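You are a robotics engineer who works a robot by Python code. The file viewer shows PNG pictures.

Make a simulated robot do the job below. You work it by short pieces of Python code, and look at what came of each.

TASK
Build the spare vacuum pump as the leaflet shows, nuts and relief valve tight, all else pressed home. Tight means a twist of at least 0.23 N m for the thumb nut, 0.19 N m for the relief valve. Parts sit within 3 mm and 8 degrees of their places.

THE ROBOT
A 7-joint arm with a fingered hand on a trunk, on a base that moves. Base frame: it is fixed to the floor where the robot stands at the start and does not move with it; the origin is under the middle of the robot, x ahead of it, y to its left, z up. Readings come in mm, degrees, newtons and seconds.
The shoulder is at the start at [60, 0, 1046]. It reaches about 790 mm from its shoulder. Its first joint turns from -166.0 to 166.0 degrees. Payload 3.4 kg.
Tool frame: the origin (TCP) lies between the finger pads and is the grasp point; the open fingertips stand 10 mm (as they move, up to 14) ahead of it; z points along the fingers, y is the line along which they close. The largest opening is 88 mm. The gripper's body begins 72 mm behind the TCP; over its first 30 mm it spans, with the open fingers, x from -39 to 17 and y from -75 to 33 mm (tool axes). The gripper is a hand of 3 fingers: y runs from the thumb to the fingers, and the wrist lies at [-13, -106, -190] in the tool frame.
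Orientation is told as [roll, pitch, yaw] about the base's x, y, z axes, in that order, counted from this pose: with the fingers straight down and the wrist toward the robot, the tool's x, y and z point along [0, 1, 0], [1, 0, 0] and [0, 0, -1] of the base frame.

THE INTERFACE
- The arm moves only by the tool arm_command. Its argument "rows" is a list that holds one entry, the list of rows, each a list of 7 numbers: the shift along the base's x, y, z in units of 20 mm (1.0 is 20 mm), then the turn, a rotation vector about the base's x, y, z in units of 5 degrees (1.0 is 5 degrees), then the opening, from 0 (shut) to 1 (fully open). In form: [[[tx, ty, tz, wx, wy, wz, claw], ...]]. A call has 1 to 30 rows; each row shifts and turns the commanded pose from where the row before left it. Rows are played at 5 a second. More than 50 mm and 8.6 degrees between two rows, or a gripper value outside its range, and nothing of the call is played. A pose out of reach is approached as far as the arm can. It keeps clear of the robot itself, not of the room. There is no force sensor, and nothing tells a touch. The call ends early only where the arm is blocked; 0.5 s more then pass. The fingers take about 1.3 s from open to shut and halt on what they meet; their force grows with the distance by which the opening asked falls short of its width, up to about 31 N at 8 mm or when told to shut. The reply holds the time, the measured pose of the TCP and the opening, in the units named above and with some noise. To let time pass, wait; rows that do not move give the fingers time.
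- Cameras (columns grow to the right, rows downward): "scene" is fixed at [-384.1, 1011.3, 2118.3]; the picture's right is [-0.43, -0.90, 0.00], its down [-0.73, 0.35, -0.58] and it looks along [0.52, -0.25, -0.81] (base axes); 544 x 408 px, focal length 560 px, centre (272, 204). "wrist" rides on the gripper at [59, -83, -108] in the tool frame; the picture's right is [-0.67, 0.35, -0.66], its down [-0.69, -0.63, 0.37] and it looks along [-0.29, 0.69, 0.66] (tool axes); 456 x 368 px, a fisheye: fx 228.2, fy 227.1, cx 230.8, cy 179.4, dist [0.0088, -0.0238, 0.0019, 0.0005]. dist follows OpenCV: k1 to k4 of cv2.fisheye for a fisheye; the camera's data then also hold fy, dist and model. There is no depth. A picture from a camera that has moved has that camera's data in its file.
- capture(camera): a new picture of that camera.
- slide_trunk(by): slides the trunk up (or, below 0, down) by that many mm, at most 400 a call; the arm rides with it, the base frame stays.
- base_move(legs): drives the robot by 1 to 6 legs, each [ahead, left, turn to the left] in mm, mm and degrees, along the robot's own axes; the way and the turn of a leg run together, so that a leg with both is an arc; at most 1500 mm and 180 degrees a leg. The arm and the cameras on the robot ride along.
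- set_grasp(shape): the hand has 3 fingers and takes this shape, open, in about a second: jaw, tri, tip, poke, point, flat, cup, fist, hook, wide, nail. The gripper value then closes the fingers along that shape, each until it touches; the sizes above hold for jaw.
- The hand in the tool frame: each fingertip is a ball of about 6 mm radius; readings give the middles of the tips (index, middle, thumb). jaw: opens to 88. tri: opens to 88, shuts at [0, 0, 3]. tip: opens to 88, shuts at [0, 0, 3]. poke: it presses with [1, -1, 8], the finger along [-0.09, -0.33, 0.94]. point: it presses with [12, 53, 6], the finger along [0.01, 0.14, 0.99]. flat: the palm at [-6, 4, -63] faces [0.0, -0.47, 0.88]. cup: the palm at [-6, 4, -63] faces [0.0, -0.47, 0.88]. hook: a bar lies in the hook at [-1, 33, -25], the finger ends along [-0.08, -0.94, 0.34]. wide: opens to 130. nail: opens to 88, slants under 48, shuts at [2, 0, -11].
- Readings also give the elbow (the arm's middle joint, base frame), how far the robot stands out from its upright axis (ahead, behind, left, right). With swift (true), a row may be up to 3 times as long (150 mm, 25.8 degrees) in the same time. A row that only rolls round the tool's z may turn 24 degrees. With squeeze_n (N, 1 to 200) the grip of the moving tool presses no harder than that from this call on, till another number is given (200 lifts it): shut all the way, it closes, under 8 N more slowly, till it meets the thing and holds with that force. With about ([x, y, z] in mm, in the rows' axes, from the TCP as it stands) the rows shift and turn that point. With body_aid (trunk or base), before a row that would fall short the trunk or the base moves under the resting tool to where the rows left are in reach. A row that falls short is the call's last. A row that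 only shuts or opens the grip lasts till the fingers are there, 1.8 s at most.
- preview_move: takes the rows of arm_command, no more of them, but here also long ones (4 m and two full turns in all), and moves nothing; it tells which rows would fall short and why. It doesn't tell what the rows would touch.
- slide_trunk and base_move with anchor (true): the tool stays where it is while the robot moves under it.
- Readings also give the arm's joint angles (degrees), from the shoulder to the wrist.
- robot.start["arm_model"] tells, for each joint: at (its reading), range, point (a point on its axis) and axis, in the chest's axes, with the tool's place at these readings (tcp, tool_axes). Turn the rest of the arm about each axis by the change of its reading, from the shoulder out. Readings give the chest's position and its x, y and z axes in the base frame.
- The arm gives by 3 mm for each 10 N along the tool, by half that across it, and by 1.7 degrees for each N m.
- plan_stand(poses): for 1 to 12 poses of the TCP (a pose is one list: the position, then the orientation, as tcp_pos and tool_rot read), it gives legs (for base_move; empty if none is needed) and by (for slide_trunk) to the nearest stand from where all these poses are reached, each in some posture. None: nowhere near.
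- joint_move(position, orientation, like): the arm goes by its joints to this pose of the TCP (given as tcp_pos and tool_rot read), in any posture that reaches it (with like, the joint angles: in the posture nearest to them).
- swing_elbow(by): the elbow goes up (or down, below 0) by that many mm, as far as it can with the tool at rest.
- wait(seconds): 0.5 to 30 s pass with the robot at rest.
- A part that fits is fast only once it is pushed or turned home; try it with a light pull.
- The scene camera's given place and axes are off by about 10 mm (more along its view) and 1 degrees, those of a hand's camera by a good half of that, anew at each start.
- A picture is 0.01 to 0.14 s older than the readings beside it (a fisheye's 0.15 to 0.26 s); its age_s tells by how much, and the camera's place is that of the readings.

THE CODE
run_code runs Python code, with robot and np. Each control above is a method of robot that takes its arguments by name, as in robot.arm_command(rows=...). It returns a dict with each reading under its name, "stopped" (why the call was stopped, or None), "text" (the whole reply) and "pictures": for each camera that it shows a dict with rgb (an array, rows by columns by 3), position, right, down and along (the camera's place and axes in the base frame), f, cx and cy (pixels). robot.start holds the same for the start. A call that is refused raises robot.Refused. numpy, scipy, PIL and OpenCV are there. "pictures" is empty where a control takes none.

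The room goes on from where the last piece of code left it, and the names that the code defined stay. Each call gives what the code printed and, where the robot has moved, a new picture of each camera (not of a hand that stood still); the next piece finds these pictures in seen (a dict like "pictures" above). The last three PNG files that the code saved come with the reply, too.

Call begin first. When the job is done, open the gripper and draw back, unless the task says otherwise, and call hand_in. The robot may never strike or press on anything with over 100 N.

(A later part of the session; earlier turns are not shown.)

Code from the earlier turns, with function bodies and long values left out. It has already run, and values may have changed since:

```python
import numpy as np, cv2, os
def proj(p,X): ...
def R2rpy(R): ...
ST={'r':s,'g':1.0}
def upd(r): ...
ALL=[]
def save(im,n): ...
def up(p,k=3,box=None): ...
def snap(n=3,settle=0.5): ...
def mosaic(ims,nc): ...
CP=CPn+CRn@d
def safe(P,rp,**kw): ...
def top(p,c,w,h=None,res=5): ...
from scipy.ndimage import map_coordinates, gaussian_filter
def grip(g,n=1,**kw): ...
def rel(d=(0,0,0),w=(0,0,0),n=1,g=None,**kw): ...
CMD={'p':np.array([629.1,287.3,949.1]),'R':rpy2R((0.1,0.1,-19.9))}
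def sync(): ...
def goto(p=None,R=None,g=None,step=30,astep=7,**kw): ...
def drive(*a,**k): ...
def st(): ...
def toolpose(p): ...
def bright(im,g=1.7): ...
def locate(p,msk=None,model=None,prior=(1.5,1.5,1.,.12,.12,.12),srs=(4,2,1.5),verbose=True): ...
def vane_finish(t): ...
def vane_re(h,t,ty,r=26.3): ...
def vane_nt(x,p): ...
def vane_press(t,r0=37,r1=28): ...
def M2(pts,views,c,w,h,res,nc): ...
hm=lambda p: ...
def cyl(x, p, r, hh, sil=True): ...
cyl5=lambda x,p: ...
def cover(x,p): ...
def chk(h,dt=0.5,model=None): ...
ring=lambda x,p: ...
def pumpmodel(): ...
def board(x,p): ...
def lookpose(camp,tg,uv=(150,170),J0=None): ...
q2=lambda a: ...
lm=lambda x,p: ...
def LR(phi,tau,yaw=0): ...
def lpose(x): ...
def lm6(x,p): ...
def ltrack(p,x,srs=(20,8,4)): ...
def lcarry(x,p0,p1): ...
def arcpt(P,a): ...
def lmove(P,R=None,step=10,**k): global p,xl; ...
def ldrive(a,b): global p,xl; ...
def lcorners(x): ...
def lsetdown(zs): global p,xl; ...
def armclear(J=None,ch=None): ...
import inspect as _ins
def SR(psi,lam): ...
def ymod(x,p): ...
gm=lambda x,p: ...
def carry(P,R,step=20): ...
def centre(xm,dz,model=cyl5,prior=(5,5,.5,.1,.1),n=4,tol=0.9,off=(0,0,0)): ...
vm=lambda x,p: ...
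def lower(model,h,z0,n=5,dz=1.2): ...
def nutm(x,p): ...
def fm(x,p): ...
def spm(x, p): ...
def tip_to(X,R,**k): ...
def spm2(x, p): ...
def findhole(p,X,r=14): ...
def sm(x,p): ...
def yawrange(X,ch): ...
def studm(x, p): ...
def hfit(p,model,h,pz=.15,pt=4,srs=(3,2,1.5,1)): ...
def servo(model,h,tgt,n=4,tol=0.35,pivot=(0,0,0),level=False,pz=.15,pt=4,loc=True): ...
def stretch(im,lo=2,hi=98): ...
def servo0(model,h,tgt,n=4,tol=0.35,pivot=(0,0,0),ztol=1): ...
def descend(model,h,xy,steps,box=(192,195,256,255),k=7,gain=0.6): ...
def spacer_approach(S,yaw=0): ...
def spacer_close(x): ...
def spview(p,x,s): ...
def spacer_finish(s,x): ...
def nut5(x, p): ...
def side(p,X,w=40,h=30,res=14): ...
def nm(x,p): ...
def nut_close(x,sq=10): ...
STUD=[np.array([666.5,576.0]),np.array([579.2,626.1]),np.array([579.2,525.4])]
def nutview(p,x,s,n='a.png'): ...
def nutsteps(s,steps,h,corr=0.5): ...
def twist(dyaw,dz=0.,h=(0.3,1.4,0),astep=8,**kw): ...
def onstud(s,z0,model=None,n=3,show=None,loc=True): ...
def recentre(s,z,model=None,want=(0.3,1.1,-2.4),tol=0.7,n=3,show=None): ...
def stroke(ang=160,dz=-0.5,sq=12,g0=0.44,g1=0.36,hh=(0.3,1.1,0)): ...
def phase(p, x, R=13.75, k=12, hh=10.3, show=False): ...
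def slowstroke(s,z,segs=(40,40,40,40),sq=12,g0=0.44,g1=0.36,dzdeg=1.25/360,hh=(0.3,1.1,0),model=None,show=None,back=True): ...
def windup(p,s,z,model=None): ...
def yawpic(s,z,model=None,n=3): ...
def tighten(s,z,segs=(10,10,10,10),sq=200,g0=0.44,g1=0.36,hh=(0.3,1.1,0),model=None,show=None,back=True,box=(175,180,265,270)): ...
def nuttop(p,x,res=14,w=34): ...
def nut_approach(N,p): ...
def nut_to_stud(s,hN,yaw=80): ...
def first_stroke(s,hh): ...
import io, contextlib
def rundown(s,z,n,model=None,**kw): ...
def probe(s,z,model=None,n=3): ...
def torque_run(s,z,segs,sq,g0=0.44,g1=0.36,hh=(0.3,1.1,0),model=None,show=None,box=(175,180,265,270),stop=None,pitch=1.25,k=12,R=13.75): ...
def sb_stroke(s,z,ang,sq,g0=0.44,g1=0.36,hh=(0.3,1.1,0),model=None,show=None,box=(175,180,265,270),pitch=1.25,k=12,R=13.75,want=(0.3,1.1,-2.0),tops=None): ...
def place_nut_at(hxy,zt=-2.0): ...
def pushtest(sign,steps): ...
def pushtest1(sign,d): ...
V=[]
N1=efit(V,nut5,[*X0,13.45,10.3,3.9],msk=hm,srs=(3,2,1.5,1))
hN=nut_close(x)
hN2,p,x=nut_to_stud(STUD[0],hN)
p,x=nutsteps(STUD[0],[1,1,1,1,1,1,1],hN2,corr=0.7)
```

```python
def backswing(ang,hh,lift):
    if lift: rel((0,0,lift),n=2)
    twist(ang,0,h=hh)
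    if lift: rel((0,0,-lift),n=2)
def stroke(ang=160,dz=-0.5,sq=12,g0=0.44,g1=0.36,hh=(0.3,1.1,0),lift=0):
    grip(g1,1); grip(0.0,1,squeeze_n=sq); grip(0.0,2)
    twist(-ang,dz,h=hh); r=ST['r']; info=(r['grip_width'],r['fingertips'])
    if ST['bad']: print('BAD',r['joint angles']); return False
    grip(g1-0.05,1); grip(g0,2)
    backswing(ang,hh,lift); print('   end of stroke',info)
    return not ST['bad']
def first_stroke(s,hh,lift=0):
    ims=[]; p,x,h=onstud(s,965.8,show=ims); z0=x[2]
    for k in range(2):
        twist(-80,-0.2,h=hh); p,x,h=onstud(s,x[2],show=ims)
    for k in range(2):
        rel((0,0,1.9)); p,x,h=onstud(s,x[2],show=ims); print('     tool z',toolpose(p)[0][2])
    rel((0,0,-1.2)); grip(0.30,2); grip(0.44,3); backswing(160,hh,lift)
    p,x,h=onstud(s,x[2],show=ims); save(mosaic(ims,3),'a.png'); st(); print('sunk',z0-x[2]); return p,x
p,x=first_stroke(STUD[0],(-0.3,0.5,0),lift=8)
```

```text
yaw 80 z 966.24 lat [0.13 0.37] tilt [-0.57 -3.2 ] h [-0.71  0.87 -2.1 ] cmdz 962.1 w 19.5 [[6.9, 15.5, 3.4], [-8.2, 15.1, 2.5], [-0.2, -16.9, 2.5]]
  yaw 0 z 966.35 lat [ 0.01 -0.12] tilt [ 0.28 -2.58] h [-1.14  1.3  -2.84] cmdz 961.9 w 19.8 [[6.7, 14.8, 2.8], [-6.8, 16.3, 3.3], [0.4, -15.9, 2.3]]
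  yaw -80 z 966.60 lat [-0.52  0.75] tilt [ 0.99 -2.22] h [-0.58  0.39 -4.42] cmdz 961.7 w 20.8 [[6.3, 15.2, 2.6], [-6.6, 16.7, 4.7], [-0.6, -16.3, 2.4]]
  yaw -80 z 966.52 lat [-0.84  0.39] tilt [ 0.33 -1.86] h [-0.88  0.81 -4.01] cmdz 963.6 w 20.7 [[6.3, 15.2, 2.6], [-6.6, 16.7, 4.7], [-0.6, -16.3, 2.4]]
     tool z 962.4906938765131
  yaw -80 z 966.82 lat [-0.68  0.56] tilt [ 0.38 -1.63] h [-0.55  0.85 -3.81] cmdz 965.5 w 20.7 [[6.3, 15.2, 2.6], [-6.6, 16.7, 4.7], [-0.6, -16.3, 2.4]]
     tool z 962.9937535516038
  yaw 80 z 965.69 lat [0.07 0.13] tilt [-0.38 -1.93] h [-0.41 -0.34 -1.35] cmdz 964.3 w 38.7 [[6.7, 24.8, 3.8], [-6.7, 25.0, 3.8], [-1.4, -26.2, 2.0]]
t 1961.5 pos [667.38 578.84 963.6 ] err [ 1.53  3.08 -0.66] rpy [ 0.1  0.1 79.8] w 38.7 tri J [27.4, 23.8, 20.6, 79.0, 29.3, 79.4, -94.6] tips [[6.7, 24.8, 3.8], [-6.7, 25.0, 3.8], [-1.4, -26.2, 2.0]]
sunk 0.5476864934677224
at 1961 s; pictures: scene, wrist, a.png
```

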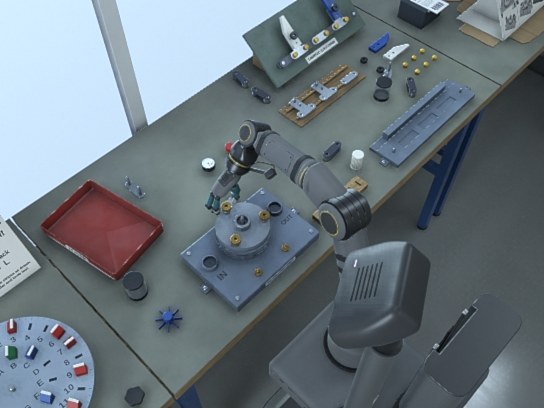

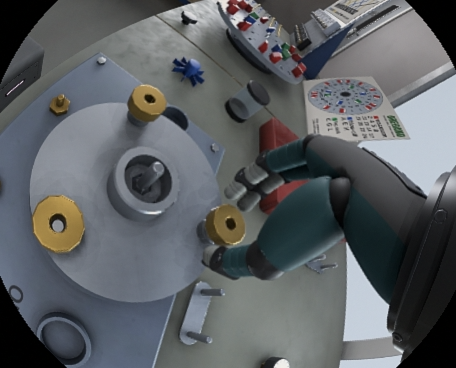

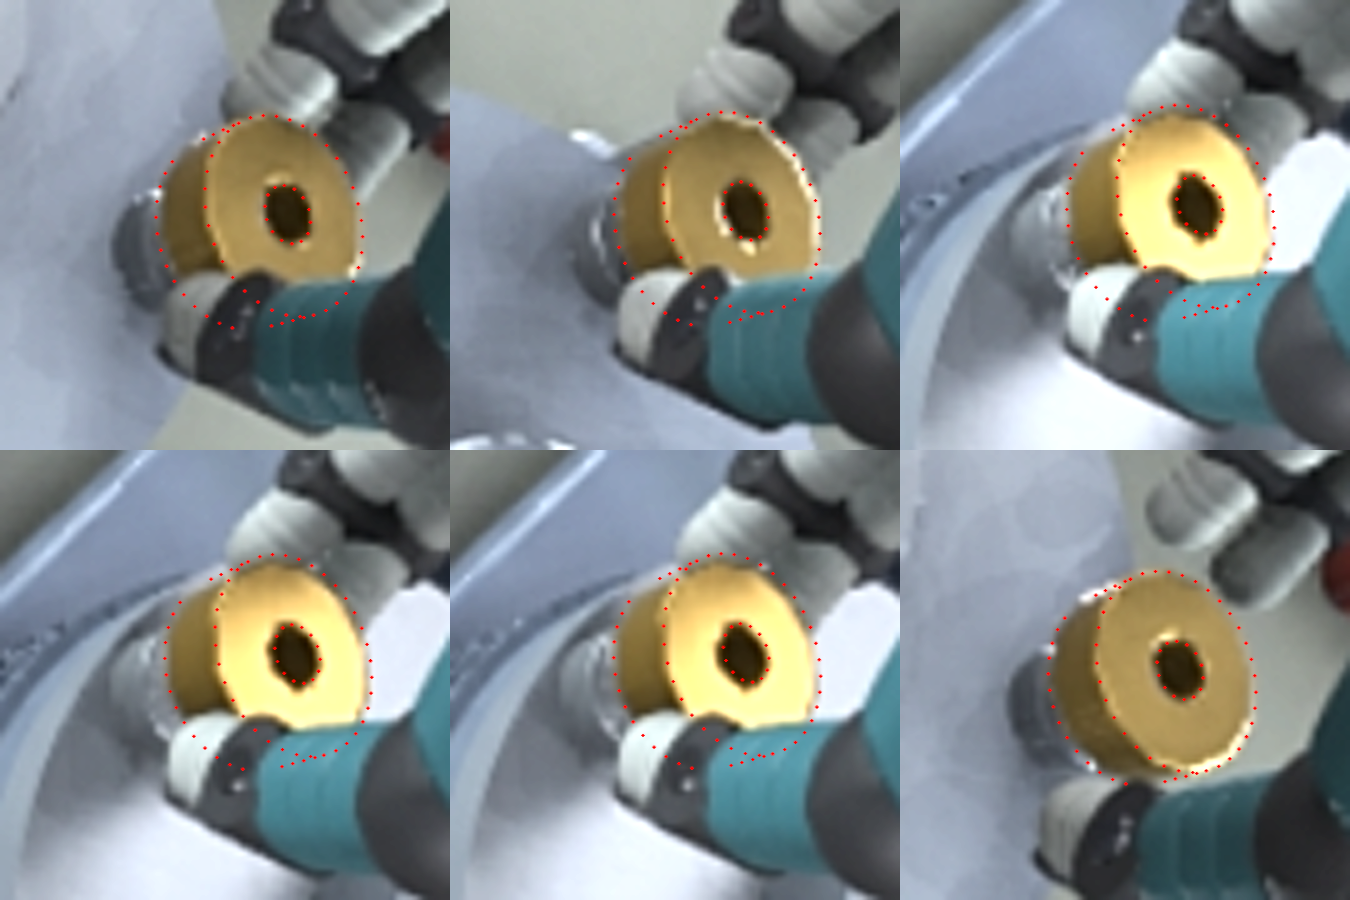

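```python
STUD[0]=np.array([666.45,576.1])
p,x=rundown(STUD[0],x[2],8,lift=9)
```

```text
['   end of stroke (19.7, [[6.8, 17.3, 2.6], [-8.2, 15.3, 4.0], [0.9, -15.8, 2.4]])'] 965.27 [ 0.36  0.58 -2.29]
['   end of stroke (19.3, [[7.7, 14.8, 4.2], [-7.8, 14.7, 3.2], [1.5, -15.7, 1.6]])'] 964.6 [-0.54  0.4  -1.41]
['   end of stroke (19.6, [[8.3, 16.2, 2.6], [-7.9, 16.0, 4.1], [-0.5, -16.3, 2.4]])'] 963.87 [ 1.05  1.43 -0.24]
['   end of stroke (19.3, [[8.0, 15.9, 3.0], [-8.3, 15.3, 3.2], [0.4, -16.2, 1.8]])'] 963.24 [-0.21  1.   -1.51]
['   end of stroke (19.3, [[6.7, 15.4, 3.3], [-7.4, 15.1, 3.8], [-0.2, -16.3, 2.6]])'] 962.87 [ 0.59  0.37 -1.93]
['   end of stroke (19.9, [[8.7, 15.2, 2.3], [-7.2, 14.1, 2.9], [-0.1, -16.6, 2.5]])'] 962.14 [ 0.89  0.66 -1.39]
['   end of stroke (19.1, [[7.1, 14.8, 2.5], [-8.7, 14.4, 3.5], [0.6, -16.1, 2.0]])'] 961.71 [-0.19  0.42 -2.2 ]
['   end of stroke (14.0, [[7.5, 12.1, 2.4], [-9.2, 12.7, 3.3], [0.4, -11.5, 2.1]])'] 961.37 [-0.34  1.39 -1.85]
[965.69 965.27 964.6  963.87 963.24 962.87 962.14 961.71 961.37]
t 2108.5 pos [666.22 575.75 959.2 ] err [-0.41  1.87  3.96] rpy [ 0.1  0.1 79.6] w 34.3 tri J [24.8, 23.4, 16.6, 80.0, 31.0, 79.0, -96.1] tips [[7.2, 24.9, 2.8], [-7.2, 25.2, 4.8], [-0.1, -24.2, 2.6]]
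at 2109 s; pictures: scene, wrist, a.png
```

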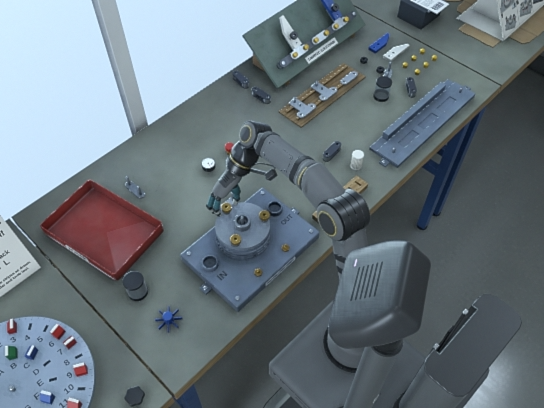

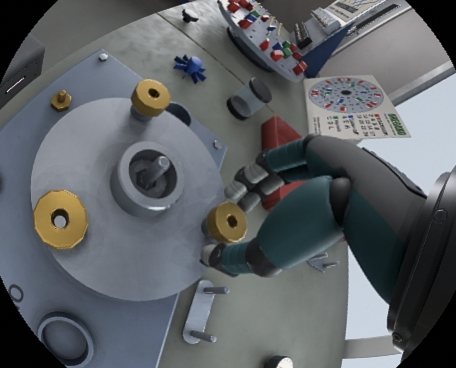

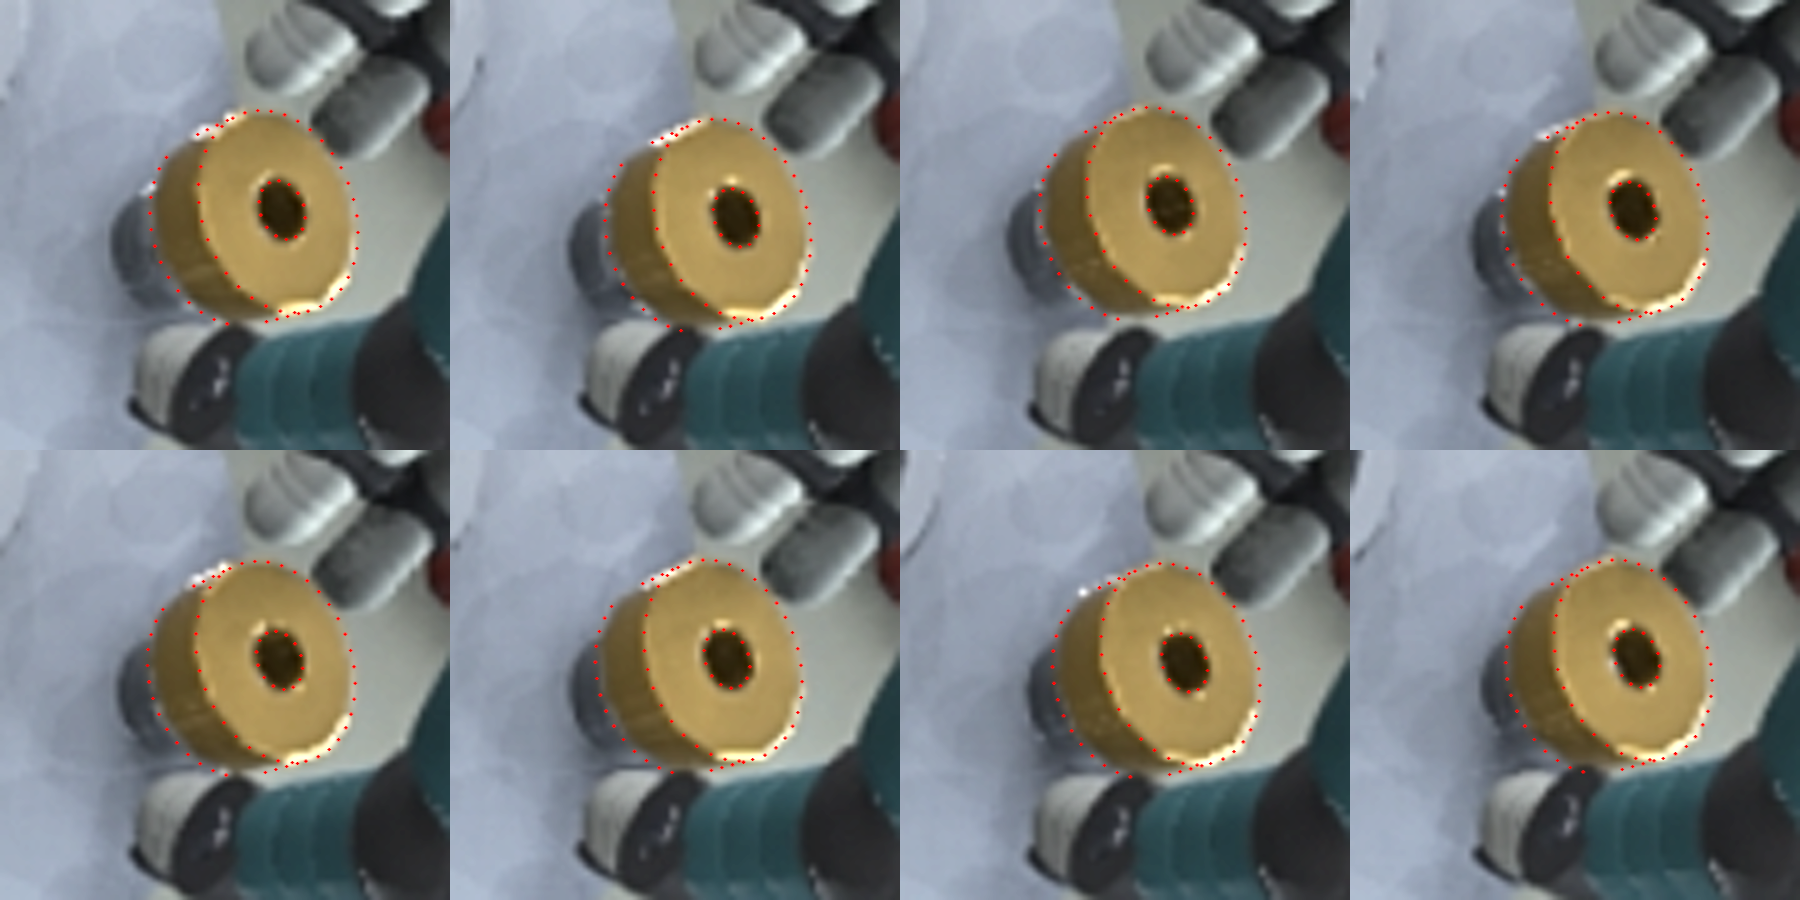

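```python
src=_ins.getsource(sb_stroke).replace('0.14*','0.022*'); exec(src)
grip(0.47,2); grip(0.43,2)
ims=[]; tops=[]
for ang,sq in [(35,16),(28,24),(24,24),(24,200)]:
    Tq,x=sb_stroke(STUD[0],961.2,ang,sq,show=ims,tops=tops)
save(mosaic(ims,4),'a.png'); save(mosaic(tops,4),'b.png')
```

```text
35 deg at 16 N: spring-back 0.07 dh [-0.42 -0.37 -0.58] T 0.03 z 961.36 phase (5.2, 0.078) (4.5, 0.118) w 19.3 [[7.4, 14.7, 2.6], [-7.6, 15.0, 2.8], [-0.4, -15.9, 2.0]]
  28 deg at 24 N: spring-back 0.19 dh [ 0.42  0.58 -0.31] T 0.12 z 960.93 phase (5.0, 0.207) (20.9, 0.136) w 16.7 [[6.8, 15.6, 2.4], [-9.2, 15.4, 2.9], [-0.8, -14.2, 2.4]]
  24 deg at 24 N: spring-back 0.25 dh [ 0.59  0.04 -0.78] T 0.15 z 961.03 phase (14.4, 0.116) (24.6, 0.031) w 15.9 [[8.4, 14.5, 2.5], [-7.6, 13.9, 4.8], [-0.4, -15.8, 1.5]]
  24 deg at 200 N: spring-back 0.24 dh [-0.79 -0.45  0.34] T 0.13 z 961.14 phase (23.5, 0.034) (26.8, 0.074) w 15.3 [[1.5, 13.7, 3.8], [-7.4, 13.6, 2.7], [-5.3, -16.6, 2.0]]
at 2155 s; pictures: scene, wrist, a.png, b.png
```

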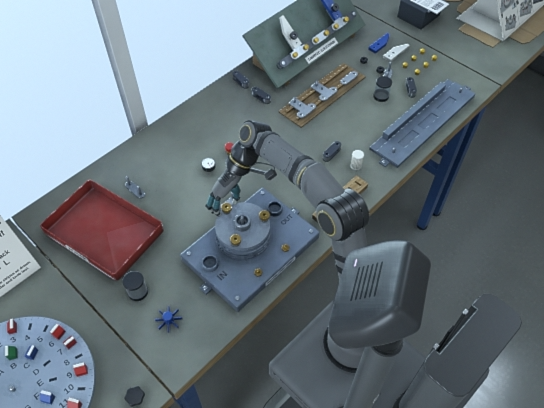

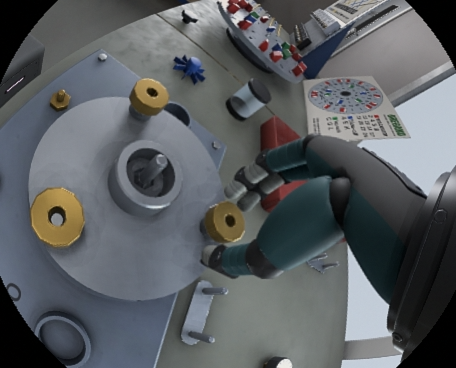

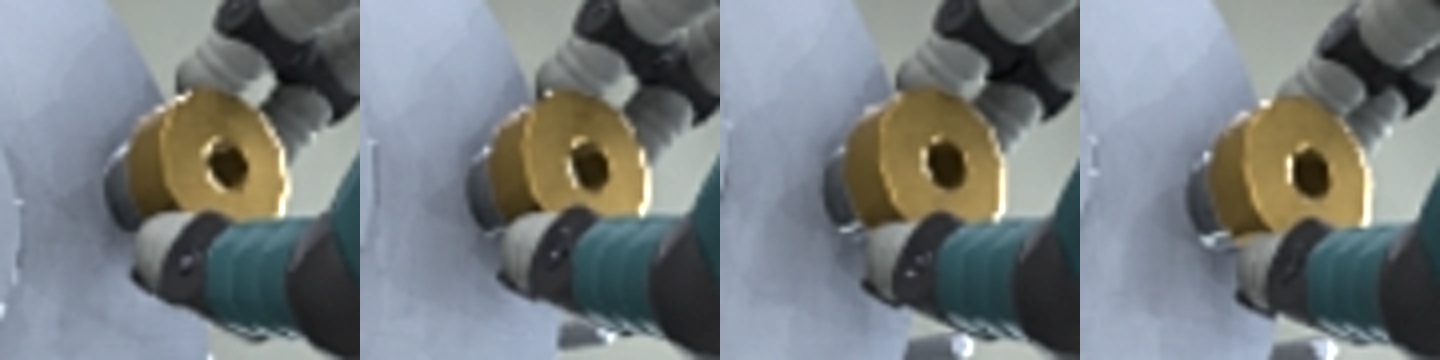

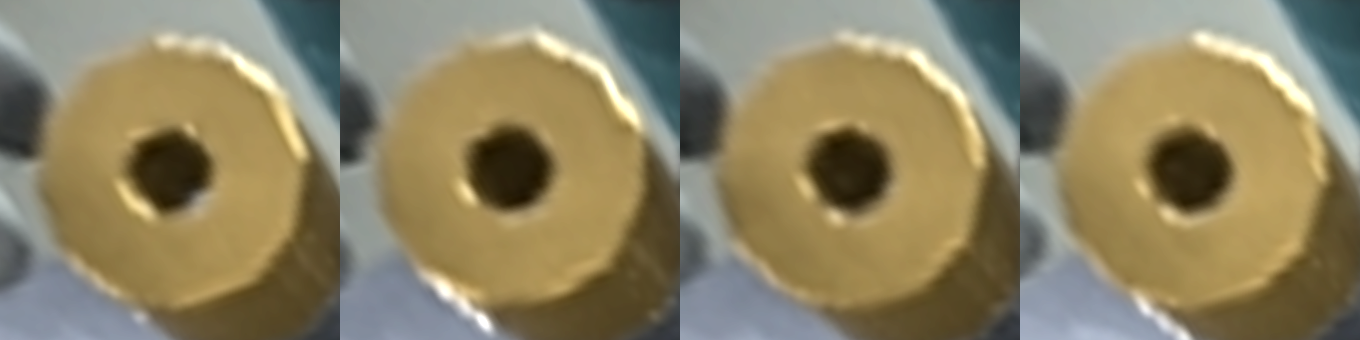

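```python
ims=[]; tops=[]
for ang,sq in [(32,20),(32,22),(30,24),(30,26)]:
    Tq,x=sb_stroke(STUD[0],961.1,ang,sq,show=ims,tops=tops)
save(mosaic(ims,4),'a.png'); save(mosaic(tops,4),'b.png')
```

```text
32 deg at 20 N: spring-back 0.44 dh [-0.31  0.08 -0.45] T 0.25 z 961.18 phase (0.9, 0.064) (16.0, 0.144) w 17.0 [[7.2, 14.6, 2.9], [-7.1, 14.9, 3.5], [-1.7, -16.4, 1.5]]
  32 deg at 22 N: spring-back 0.35 dh [-0.88 -0.31  0.09] T 0.19 z 961.09 phase (15.9, 0.195) (13.3, 0.137) w 17.0 [[8.2, 13.4, 3.3], [-7.0, 16.4, 2.8], [-2.2, -14.2, 2.3]]
  30 deg at 24 N: spring-back 0.37 dh [ 0.4  -0.36 -0.47] T 0.22 z 960.93 phase (12.9, 0.18) (6.5, 0.108) w 17.6 [[8.0, 15.1, 3.1], [-7.1, 13.7, 2.3], [-4.1, -15.0, 0.3]]
  30 deg at 26 N: spring-back -0.04 dh [ 2.52 -0.03 -0.37] T 0.01 z 961.10 phase (4.6, 0.076) (28.7, 0.069) w 13.1 [[8.8, 13.3, 2.5], [-7.1, 13.1, 3.0], [-4.8, -14.8, 2.3]]
at 2206 s; pictures: scene, wrist, a.png, b.png
```

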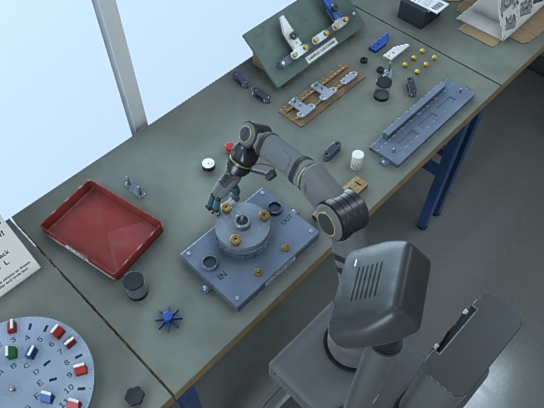

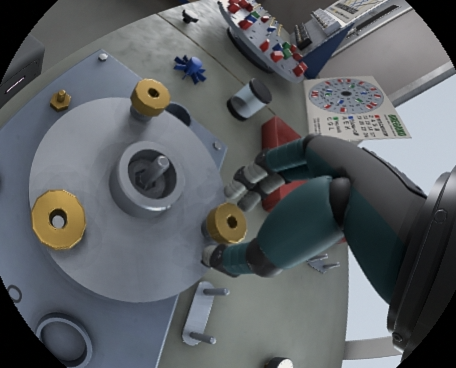

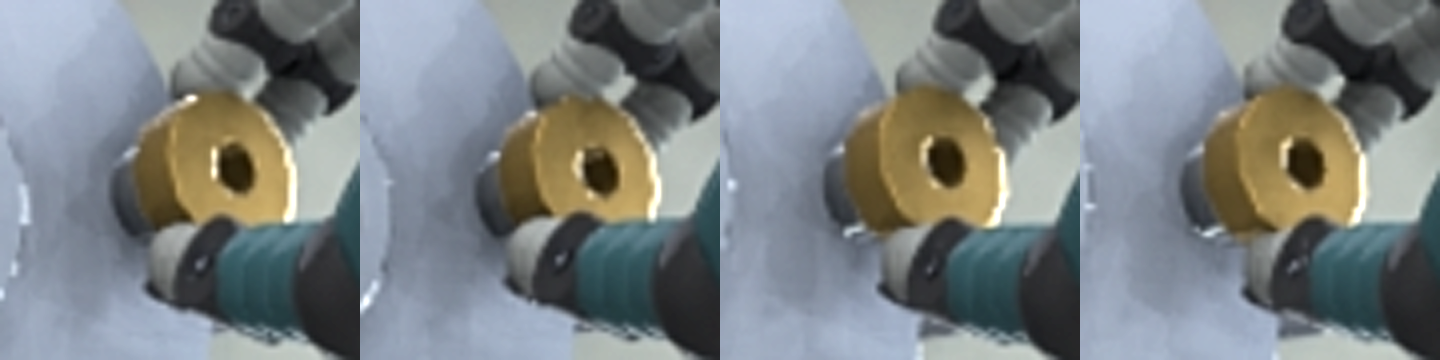

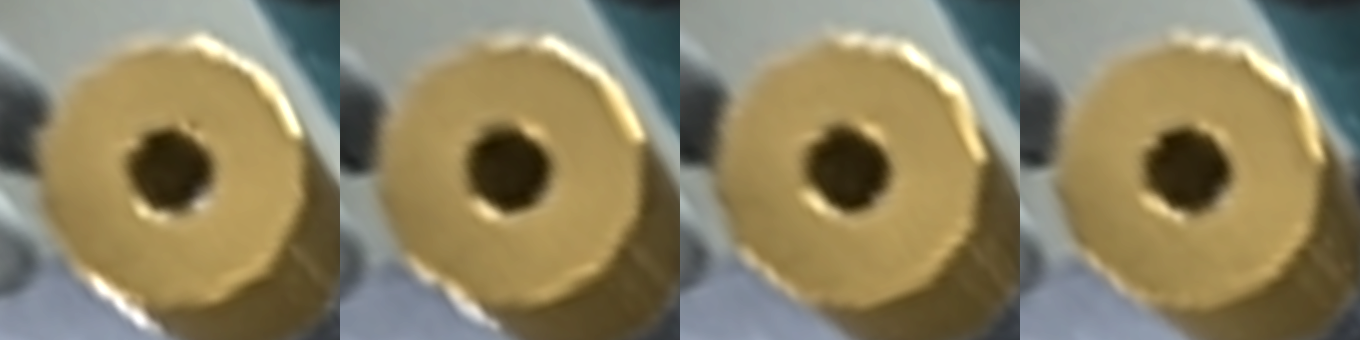

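```python
def sb_stroke(s,z,ang,sq,g0=0.46,g1=0.38,model=None,show=None,box=(175,180,265,270),pitch=1.25,k=12,R=13.75,want=(-2.8,1.1,-2.0),tops=None,hold=1.5,nseg=1):
    hh=(want[0],want[1],0)
    with contextlib.redirect_stdout(io.StringIO()): pb,xb,h=recentre(s,z,model,tol=0.7,want=want)
    grip(g1,1); grip(0.0,1,squeeze_n=sq); grip(0.0,3); log=[]
    for i in range(nseg):
        twist(-ang/nseg,-ang/nseg*pitch/360,h=hh,astep=3)
        p,y,h=probe(s,z,model,3); log.append((y,h,p))
    if hold:
        upd(robot.wait(seconds=hold)); p,y,h=probe(s,z,model,4)
    if show is not None: show.append(bright(up(p,4,box),1.4))
    grip(g1-0.05,1); grip(g0,2)
    p2,y2,h2=probe(s,z,model,4); Tq=((y-y2)+0.022*(h-h2)[0])/1.7; T1=((log[-1][0]-y2)+0.022*(log[-1][1]-h2)[0])/1.7
    twist(ang,0,h=hh)
    with contextlib.redirect_stdout(io.StringIO()): pa,x,_=onstud(s,z,model,n=4)
    print(f'  {ang} deg at {sq} N: T at end {T1:.2f} after hold {Tq:.2f} dh {h-h2} z {x[2]:.2f} phase',phase(pb,xb,R=R,k=k)[:2],phase(pa,x,R=R,k=k)[:2],'w',p['w'],p['tips'].tolist())
    if tops is not None: tops.append(nuttop(pa,x,res=10))
    return max(Tq,T1),x
ims=[]; tops=[]; grip(0.46,2)
for ang,sq in [(24,22),(24,200),(30,26)]:
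    Tq,x=sb_stroke(STUD[0],961.1,ang,sq,show=ims,tops=tops)
save(mosaic(ims,4),'a.png'); save(mosaic(tops,4),'b.png')
```

```text
24 deg at 22 N: T at end 0.28 after hold 0.29 dh [-3.04 -0.01 -0.84] z 961.24 phase (6.7, 0.087) (20.1, 0.027) w 15.1 [[7.7, 9.6, 2.4], [-6.7, 15.7, 3.3], [1.4, -14.2, 1.6]]
  24 deg at 200 N: T at end 0.44 after hold 0.36 dh [-4.23 -7.82  1.03] z 961.08 phase (16.5, 0.089) (6.2, 0.133) w 0.0 [[7.4, 3.0, 3.8], [-7.1, 8.8, 4.5], [10.4, 2.2, -1.6]]
  30 deg at 26 N: T at end 0.26 after hold 0.25 dh [-3.93 -5.39  0.16] z 961.36 phase (1.6, 0.07) (10.5, 0.213) w 6.0 [[6.9, 6.1, 3.2], [-12.7, 9.7, 4.0], [9.2, 4.1, -4.1]]
at 2253 s; pictures: scene, wrist, a.png, b.png
```

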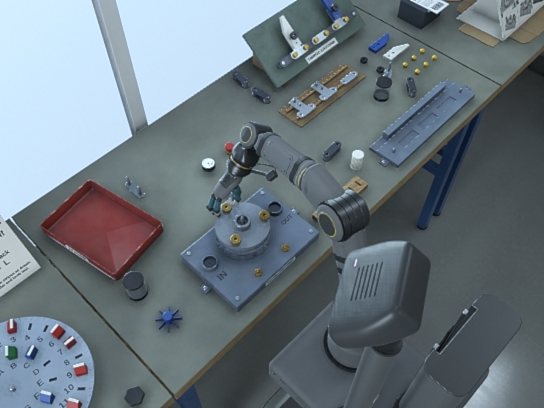

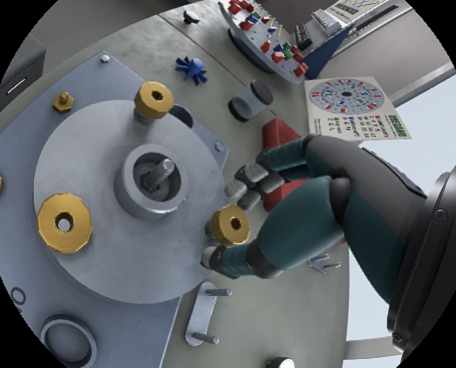

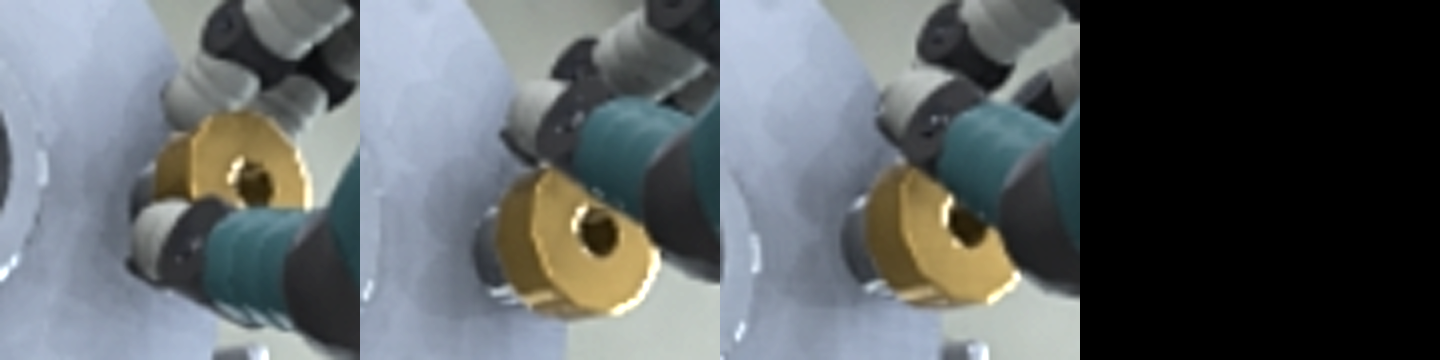

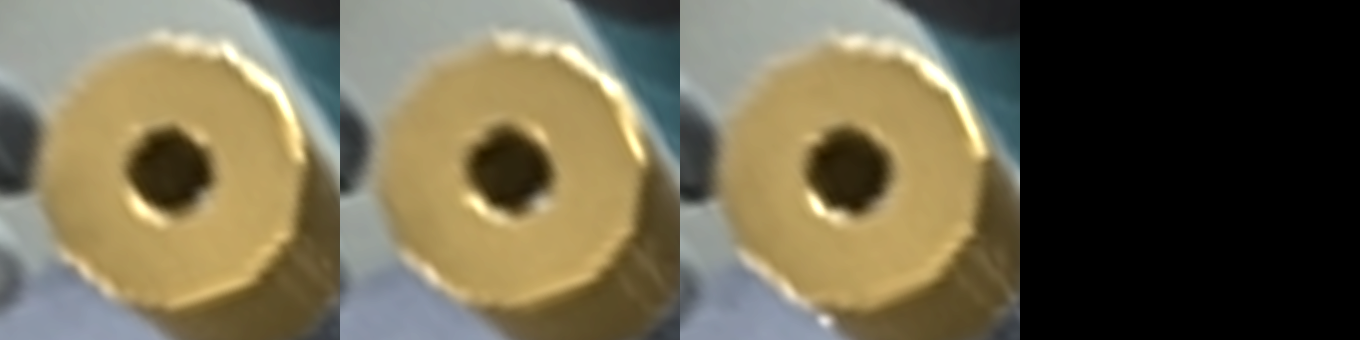

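```python
def phase2(p,s,z=961.3,R=13.6,k=12,col=None):
    # outline of the yellow top seen from above, by colour, against the angle
    im=p['rgb'].astype(np.float32); Y=(im[...,0]-im[...,2]) if col is None else col(im)
    c=np.r_[s,z]; t=np.radians(np.arange(0,360,2.)); rr=np.arange(R-3,R+3,0.05)
    for it in range(2):
        X=c+np.stack([np.cos(t)[:,None]*rr,np.sin(t)[:,None]*rr,0*t[:,None]*rr],-1); uv=proj(p,X.reshape(-1,3))
        v=map_coordinates(Y,[uv[:,1],uv[:,0]],order=3).reshape(len(t),-1); g=-gaussian_filter(v,(0.5,5),order=(0,1),mode=('wrap','nearest'))
        r=rr[g.argmax(1)]
        A_=np.c_[np.ones(len(t)),np.cos(t),np.sin(t),np.cos(2*t),np.sin(2*t),np.cos(3*t),np.sin(3*t),np.cos(k*t),np.sin(k*t)]; w=np.ones(len(t))
        for _ in range(4):
            cf=np.linalg.lstsq(A_*w[:,None],r*w,rcond=None)[0]; res=r-A_@cf; w=1/np.sqrt(1+(res/0.15)**2)
        c[:2]+=cf[1:3]
    return round(float(np.degrees(np.arctan2(cf[8],cf[7]))/k%(360/k)),1),round(float(np.hypot(cf[7],cf[8])),3),round(float(cf[0]),2)
L=[q_ for q_ in ALL[-110:] if abs(R2rpy(q_['tR'])[2]-80)<2 and q_['w']>30]
print([phase2(q_,STUD[2]) for q_ in L[::3]])
save(bright(top(L[-1],np.r_[STUD[2],961.3],36,36,14),1.3),'a.png')
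```

```text
[(23.2, 0.157, 13.19), (23.1, 0.163, 13.2), (23.2, 0.156, 13.21), (22.8, 0.149, 13.2), (23.3, 0.161, 13.2), (22.8, 0.156, 13.2), (22.7, 0.164, 13.21), (23.0, 0.158, 13.22), (23.0, 0.172, 13.22), (23.3, 0.165, 13.21), (23.0, 0.149, 13.2), (23.3, 0.164, 13.2), (23.0, 0.158, 13.21), (23.0, 0.159, 13.22), (23.0, 0.152, 13.21), (22.9, 0.158, 13.21), (23.5, 0.153, 13.21), (23.2, 0.16, 13.2), (22.7, 0.171, 13.21)]
at 2253 s; pictures: a.png
```

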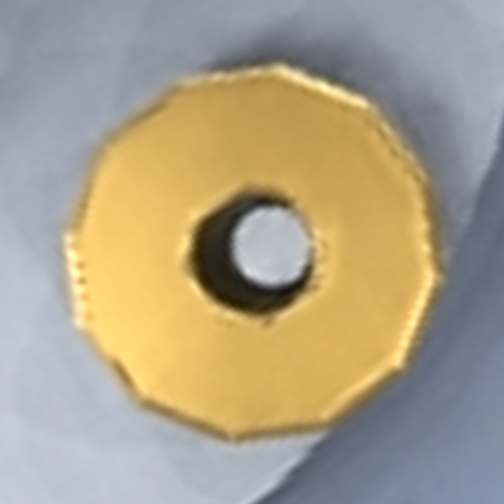

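```python
def topphase(s,z=961.3,up_=35,show=None,**kw):
    d=-(CMD['R']@np.array([CP[0],CP[1],0]))*0.9
    rel((0,0,up_),n=3); rel(d,n=5); p=snap(4); locate(p,verbose=False); r=phase2(p,s,z,**kw)
    if show is not None: show.append(bright(top(p,np.r_[s,z],36,36,10),1.3))
    rel(-d,n=5); rel((0,0,-up_+14),n=2)
    p,y,h=probe(s,z,n=2); tp,Rp=toolpose(p); rel(Rp@(h-np.array([0.3,1.1,12])),n=1); rel((0,0,-14),n=2)
    return r
def tstroke(s,z,ang,sq,want=(0,1.1,-2.0),g0=0.46,g1=0.38,model=None,nseg=3,show=None,box=(175,180,265,270),astep=3):
    hh=(want[0],want[1],0)
    with contextlib.redirect_stdout(io.StringIO()): pb,xb,h0=recentre(s,z,model,tol=0.7,want=want)
    p,y0,h0=probe(s,z,model,3)
    grip(g1,1); grip(0.0,1,squeeze_n=sq); grip(0.0,3); log=[]; tot=0
    for i in range(nseg):
        twist(-ang/nseg,0,h=hh,astep=astep); tot+=ang/nseg
        p,y,h=probe(s,z,model,3); log.append((y+tot,h,p))
        if np.abs(h-h0)[:2].max()>4.5: break
    if show is not None: show.append(bright(up(p,4,box),1.4))
    grip(g1-0.05,1); grip(g0,2)
    p2,y2,h2=probe(s,z,model,4)
    print(f'  {ang} deg {sq} N {ST["r"]["shape"]}: T',[round((l[0]-(y2+tot)+0.022*(l[1]-h2)[0])/1.7,2) for l in log],'dh',h-h2,'w',p['w'],p['tips'].tolist())
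    twist(tot,0,h=hh)
tops=[]; ims=[]
print(topphase(STUD[0],show=tops))
tstroke(STUD[0],961.1,36,19,want=(-0.5,1.1,-2),show=ims); print(topphase(STUD[0],show=tops))
tstroke(STUD[0],961.1,36,200,want=(0.3,1.1,-2),show=ims); print(topphase(STUD[0],show=tops))
rel((0,0,30),n=2); upd(robot.set_grasp(shape='jaw')); grip(0.46,3); st(); rel((0,0,-30),n=3)
tstroke(STUD[0],961.1,36,22,want=(-1.2,1.1,-2),show=ims); print(topphase(STUD[0],show=tops))
tstroke(STUD[0],961.1,36,200,want=(-1.2,1.1,-2),show=ims); print(topphase(STUD[0],show=tops))
save(mosaic(ims,4),'a.png'); save(mosaic(tops,5),'b.png')
```

```text
(5.6, 0.154, 13.16)
  36 deg 19 N tri: T [np.float64(0.04), np.float64(0.32), np.float64(0.21)] dh [-5.7  -4.06 -0.42] w 8.3 [[6.7, 8.0, 3.0], [-5.9, 13.2, 4.1], [11.1, 1.6, -2.2]]
(3.2, 0.142, 13.13)
  36 deg 200 N tri: T [np.float64(0.12), np.float64(0.05)] dh [7.48 0.06 0.35] w 14.4 [[7.2, 16.8, 3.1], [-6.2, 7.5, 2.3], [0.0, -13.5, 0.9]]
(3.0, 0.142, 13.15)
t 2308.6 pos [667.48 576.55 987.2 ] err [-0.23  2.43  4.69] rpy [-0.1 -0.1 80. ] w 40.4 jaw J [24.7, 23.0, 17.0, 75.3, 30.8, 83.3, -93.5] tips [[4.6, 26.3, 3.0], [-9.1, 26.2, 2.7], [0.1, -27.6, 1.1]]
  36 deg 22 N jaw: T [np.float64(0.23), np.float64(0.32), np.float64(0.09)] dh [-3.1  -6.27 -0.13] w 5.4 [[4.1, 7.7, 2.7], [-9.3, 9.2, 4.8], [11.3, 8.2, -5.9]]
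(27.3, 0.153, 13.13)
  36 deg 200 N jaw: T [np.float64(0.04), np.float64(0.41), np.float64(0.5)] dh [-1.04  0.53  0.23] w 16.0 [[6.8, 13.0, 2.9], [-8.8, 15.4, 3.9], [-0.5, -15.3, 1.3]]
(7.9, 0.154, 13.15)
at 2355 s; pictures: scene, wrist, a.png, b.png
```

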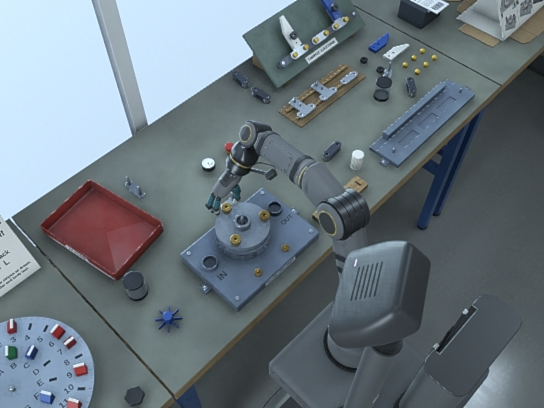

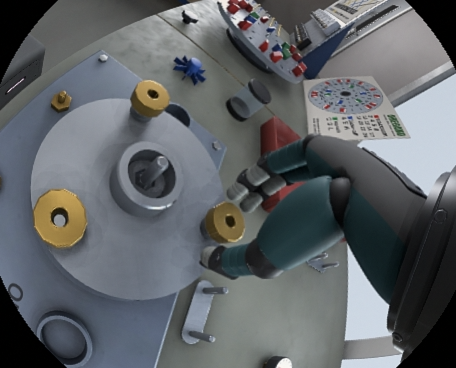

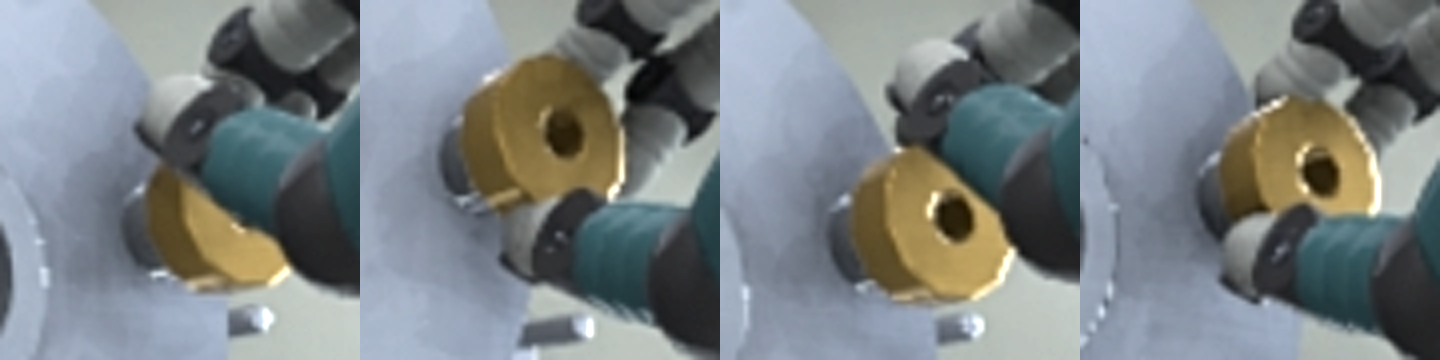

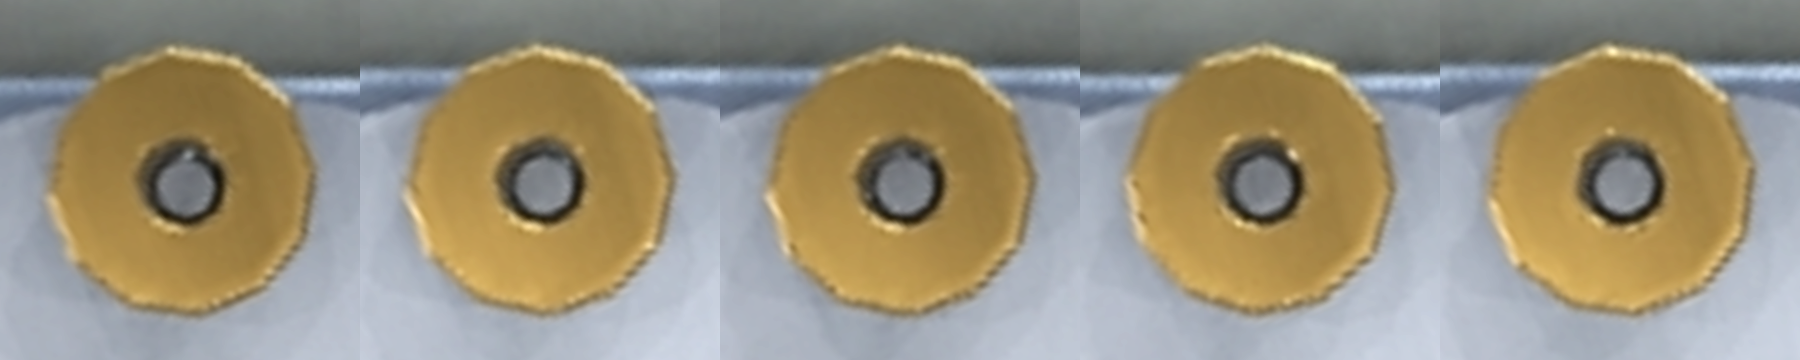

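```python
def goto_nut(s,z=961.2,yaw=80):
    rel((0,0,45),n=3); sync(); assert safe(np.r_[s,1002],(0,0,yaw),step=20)
    p,y,h=probe(s,z,n=2); tp,Rp=toolpose(p); rel(Rp@(h-np.array([-1.2,1.1,12])),n=4)
    p,y,h=probe(s,z,n=2); tp,Rp=toolpose(p); rel(Rp@(h-np.array([-1.2,1.1,-2])),n=3)
tops=[]; ims=[]
for i in (2,1):
    goto_nut(STUD[i]); print('nut',i,topphase(STUD[i],show=tops))
    tstroke(STUD[i],961.1,36,200,want=(-1.2,1.1,-2),show=ims); print(topphase(STUD[i],show=tops))
save(mosaic(ims,4),'a.png'); save(mosaic(tops,5),'b.png')
```

```text
nut 2 (23.0, 0.147, 13.19)
  36 deg 200 N jaw: T [np.float64(0.33), np.float64(0.4), np.float64(0.19)] dh [-3.36 -6.79  0.24] w 5.3 [[4.4, 7.3, 2.6], [-8.9, 9.5, 2.8], [12.6, 15.3, -9.1]]
(15.1, 0.15, 13.19)
nut 1 (5.2, 0.146, 13.19)
  36 deg 200 N jaw: T [np.float64(0.22), np.float64(0.26), np.float64(0.11)] dh [-2.69 -6.86  0.01] w 3.9 [[3.9, 6.0, 2.6], [-4.5, 8.0, 3.6], [13.4, 15.2, -8.3]]
(1.7, 0.153, 13.22)
at 2432 s; pictures: scene, wrist, a.png, b.png
```

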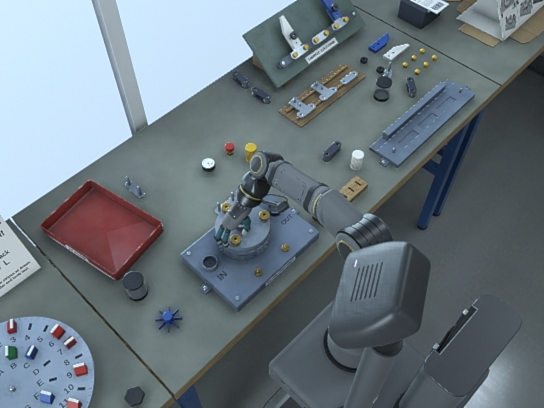

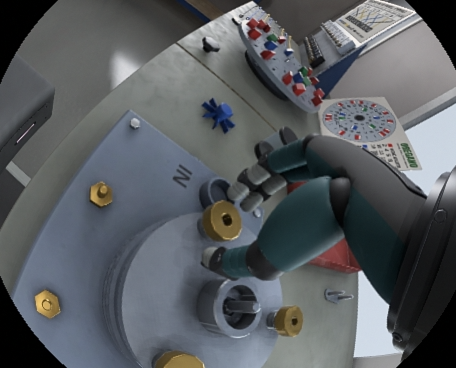

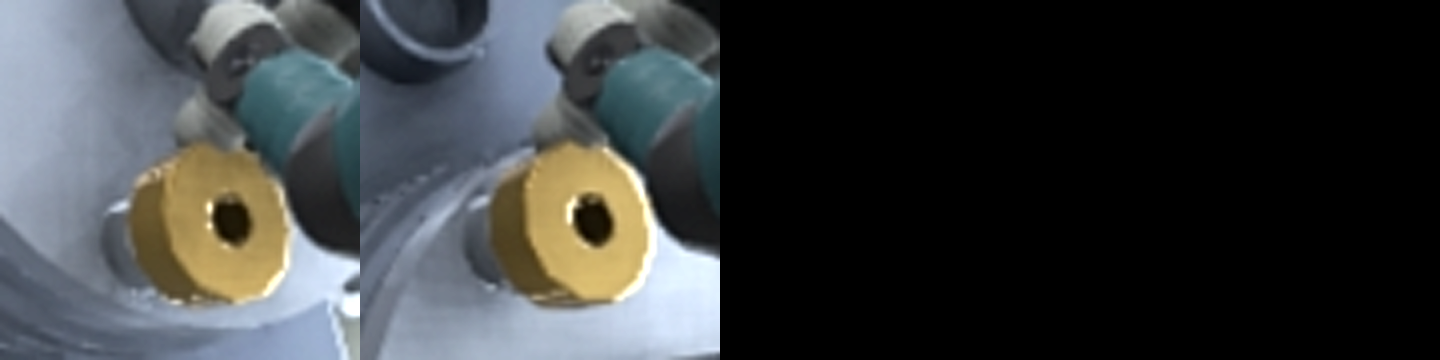

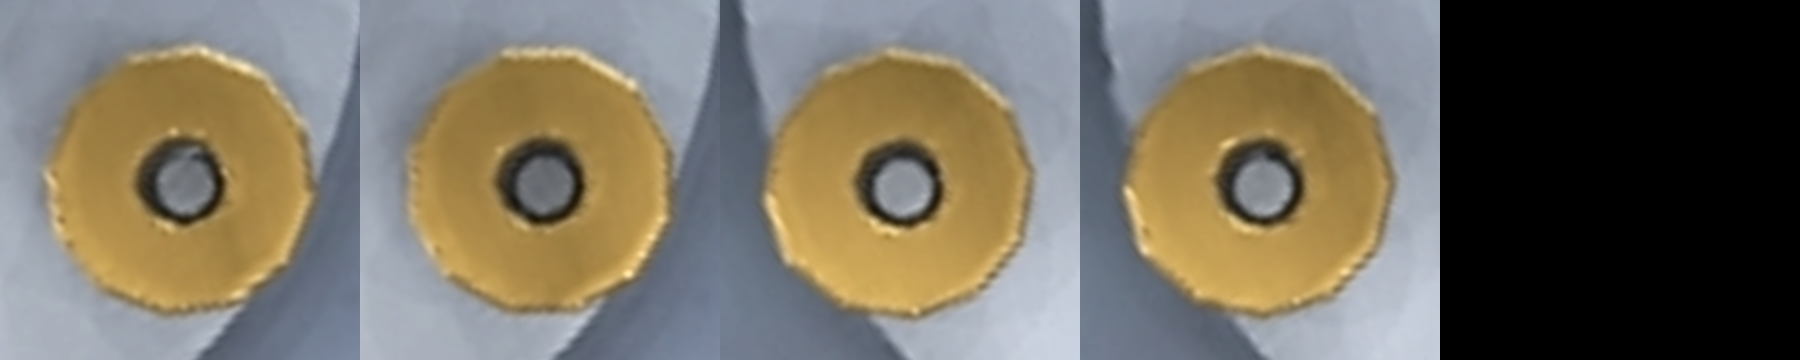

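```python
tops=[]; ims=[]
for w in (-0.1,-0.5):
    tstroke(STUD[1],961.1,30,200,want=(w,1.1,-2),show=ims); print(topphase(STUD[1],show=tops))
goto_nut(STUD[2])
for w in (-0.3,):
    tstroke(STUD[2],961.1,30,200,want=(w,1.1,-2),show=ims); print(topphase(STUD[2],show=tops))
save(mosaic(ims,4),'a.png'); save(mosaic(tops,5),'b.png')
```

```text
30 deg 200 N jaw: T [np.float64(-0.01), np.float64(0.28), np.float64(0.36)] dh [ 1.21  0.61 -0.03] w 15.7 [[5.5, 15.5, 3.2], [-9.2, 11.5, 2.0], [-1.9, -15.9, 2.1]]
(25.7, 0.146, 13.18)
  30 deg 200 N jaw: T [np.float64(0.07), np.float64(0.22), np.float64(0.44)] dh [-1.81 -0.46 -0.68] w 13.9 [[5.9, 14.0, 2.7], [-9.0, 15.9, 2.7], [-0.6, -16.0, 1.8]]
(13.3, 0.151, 13.22)
  30 deg 200 N jaw: T [np.float64(0.05), np.float64(0.41), np.float64(0.2)] dh [-2.47 -5.01 -2.52] w 11.5 [[5.2, 7.5, 1.3], [-8.9, 8.9, 1.6], [13.4, 13.8, -10.4]]
(29.9, 0.158, 13.18)
at 2512 s; pictures: scene, wrist, a.png, b.png
```

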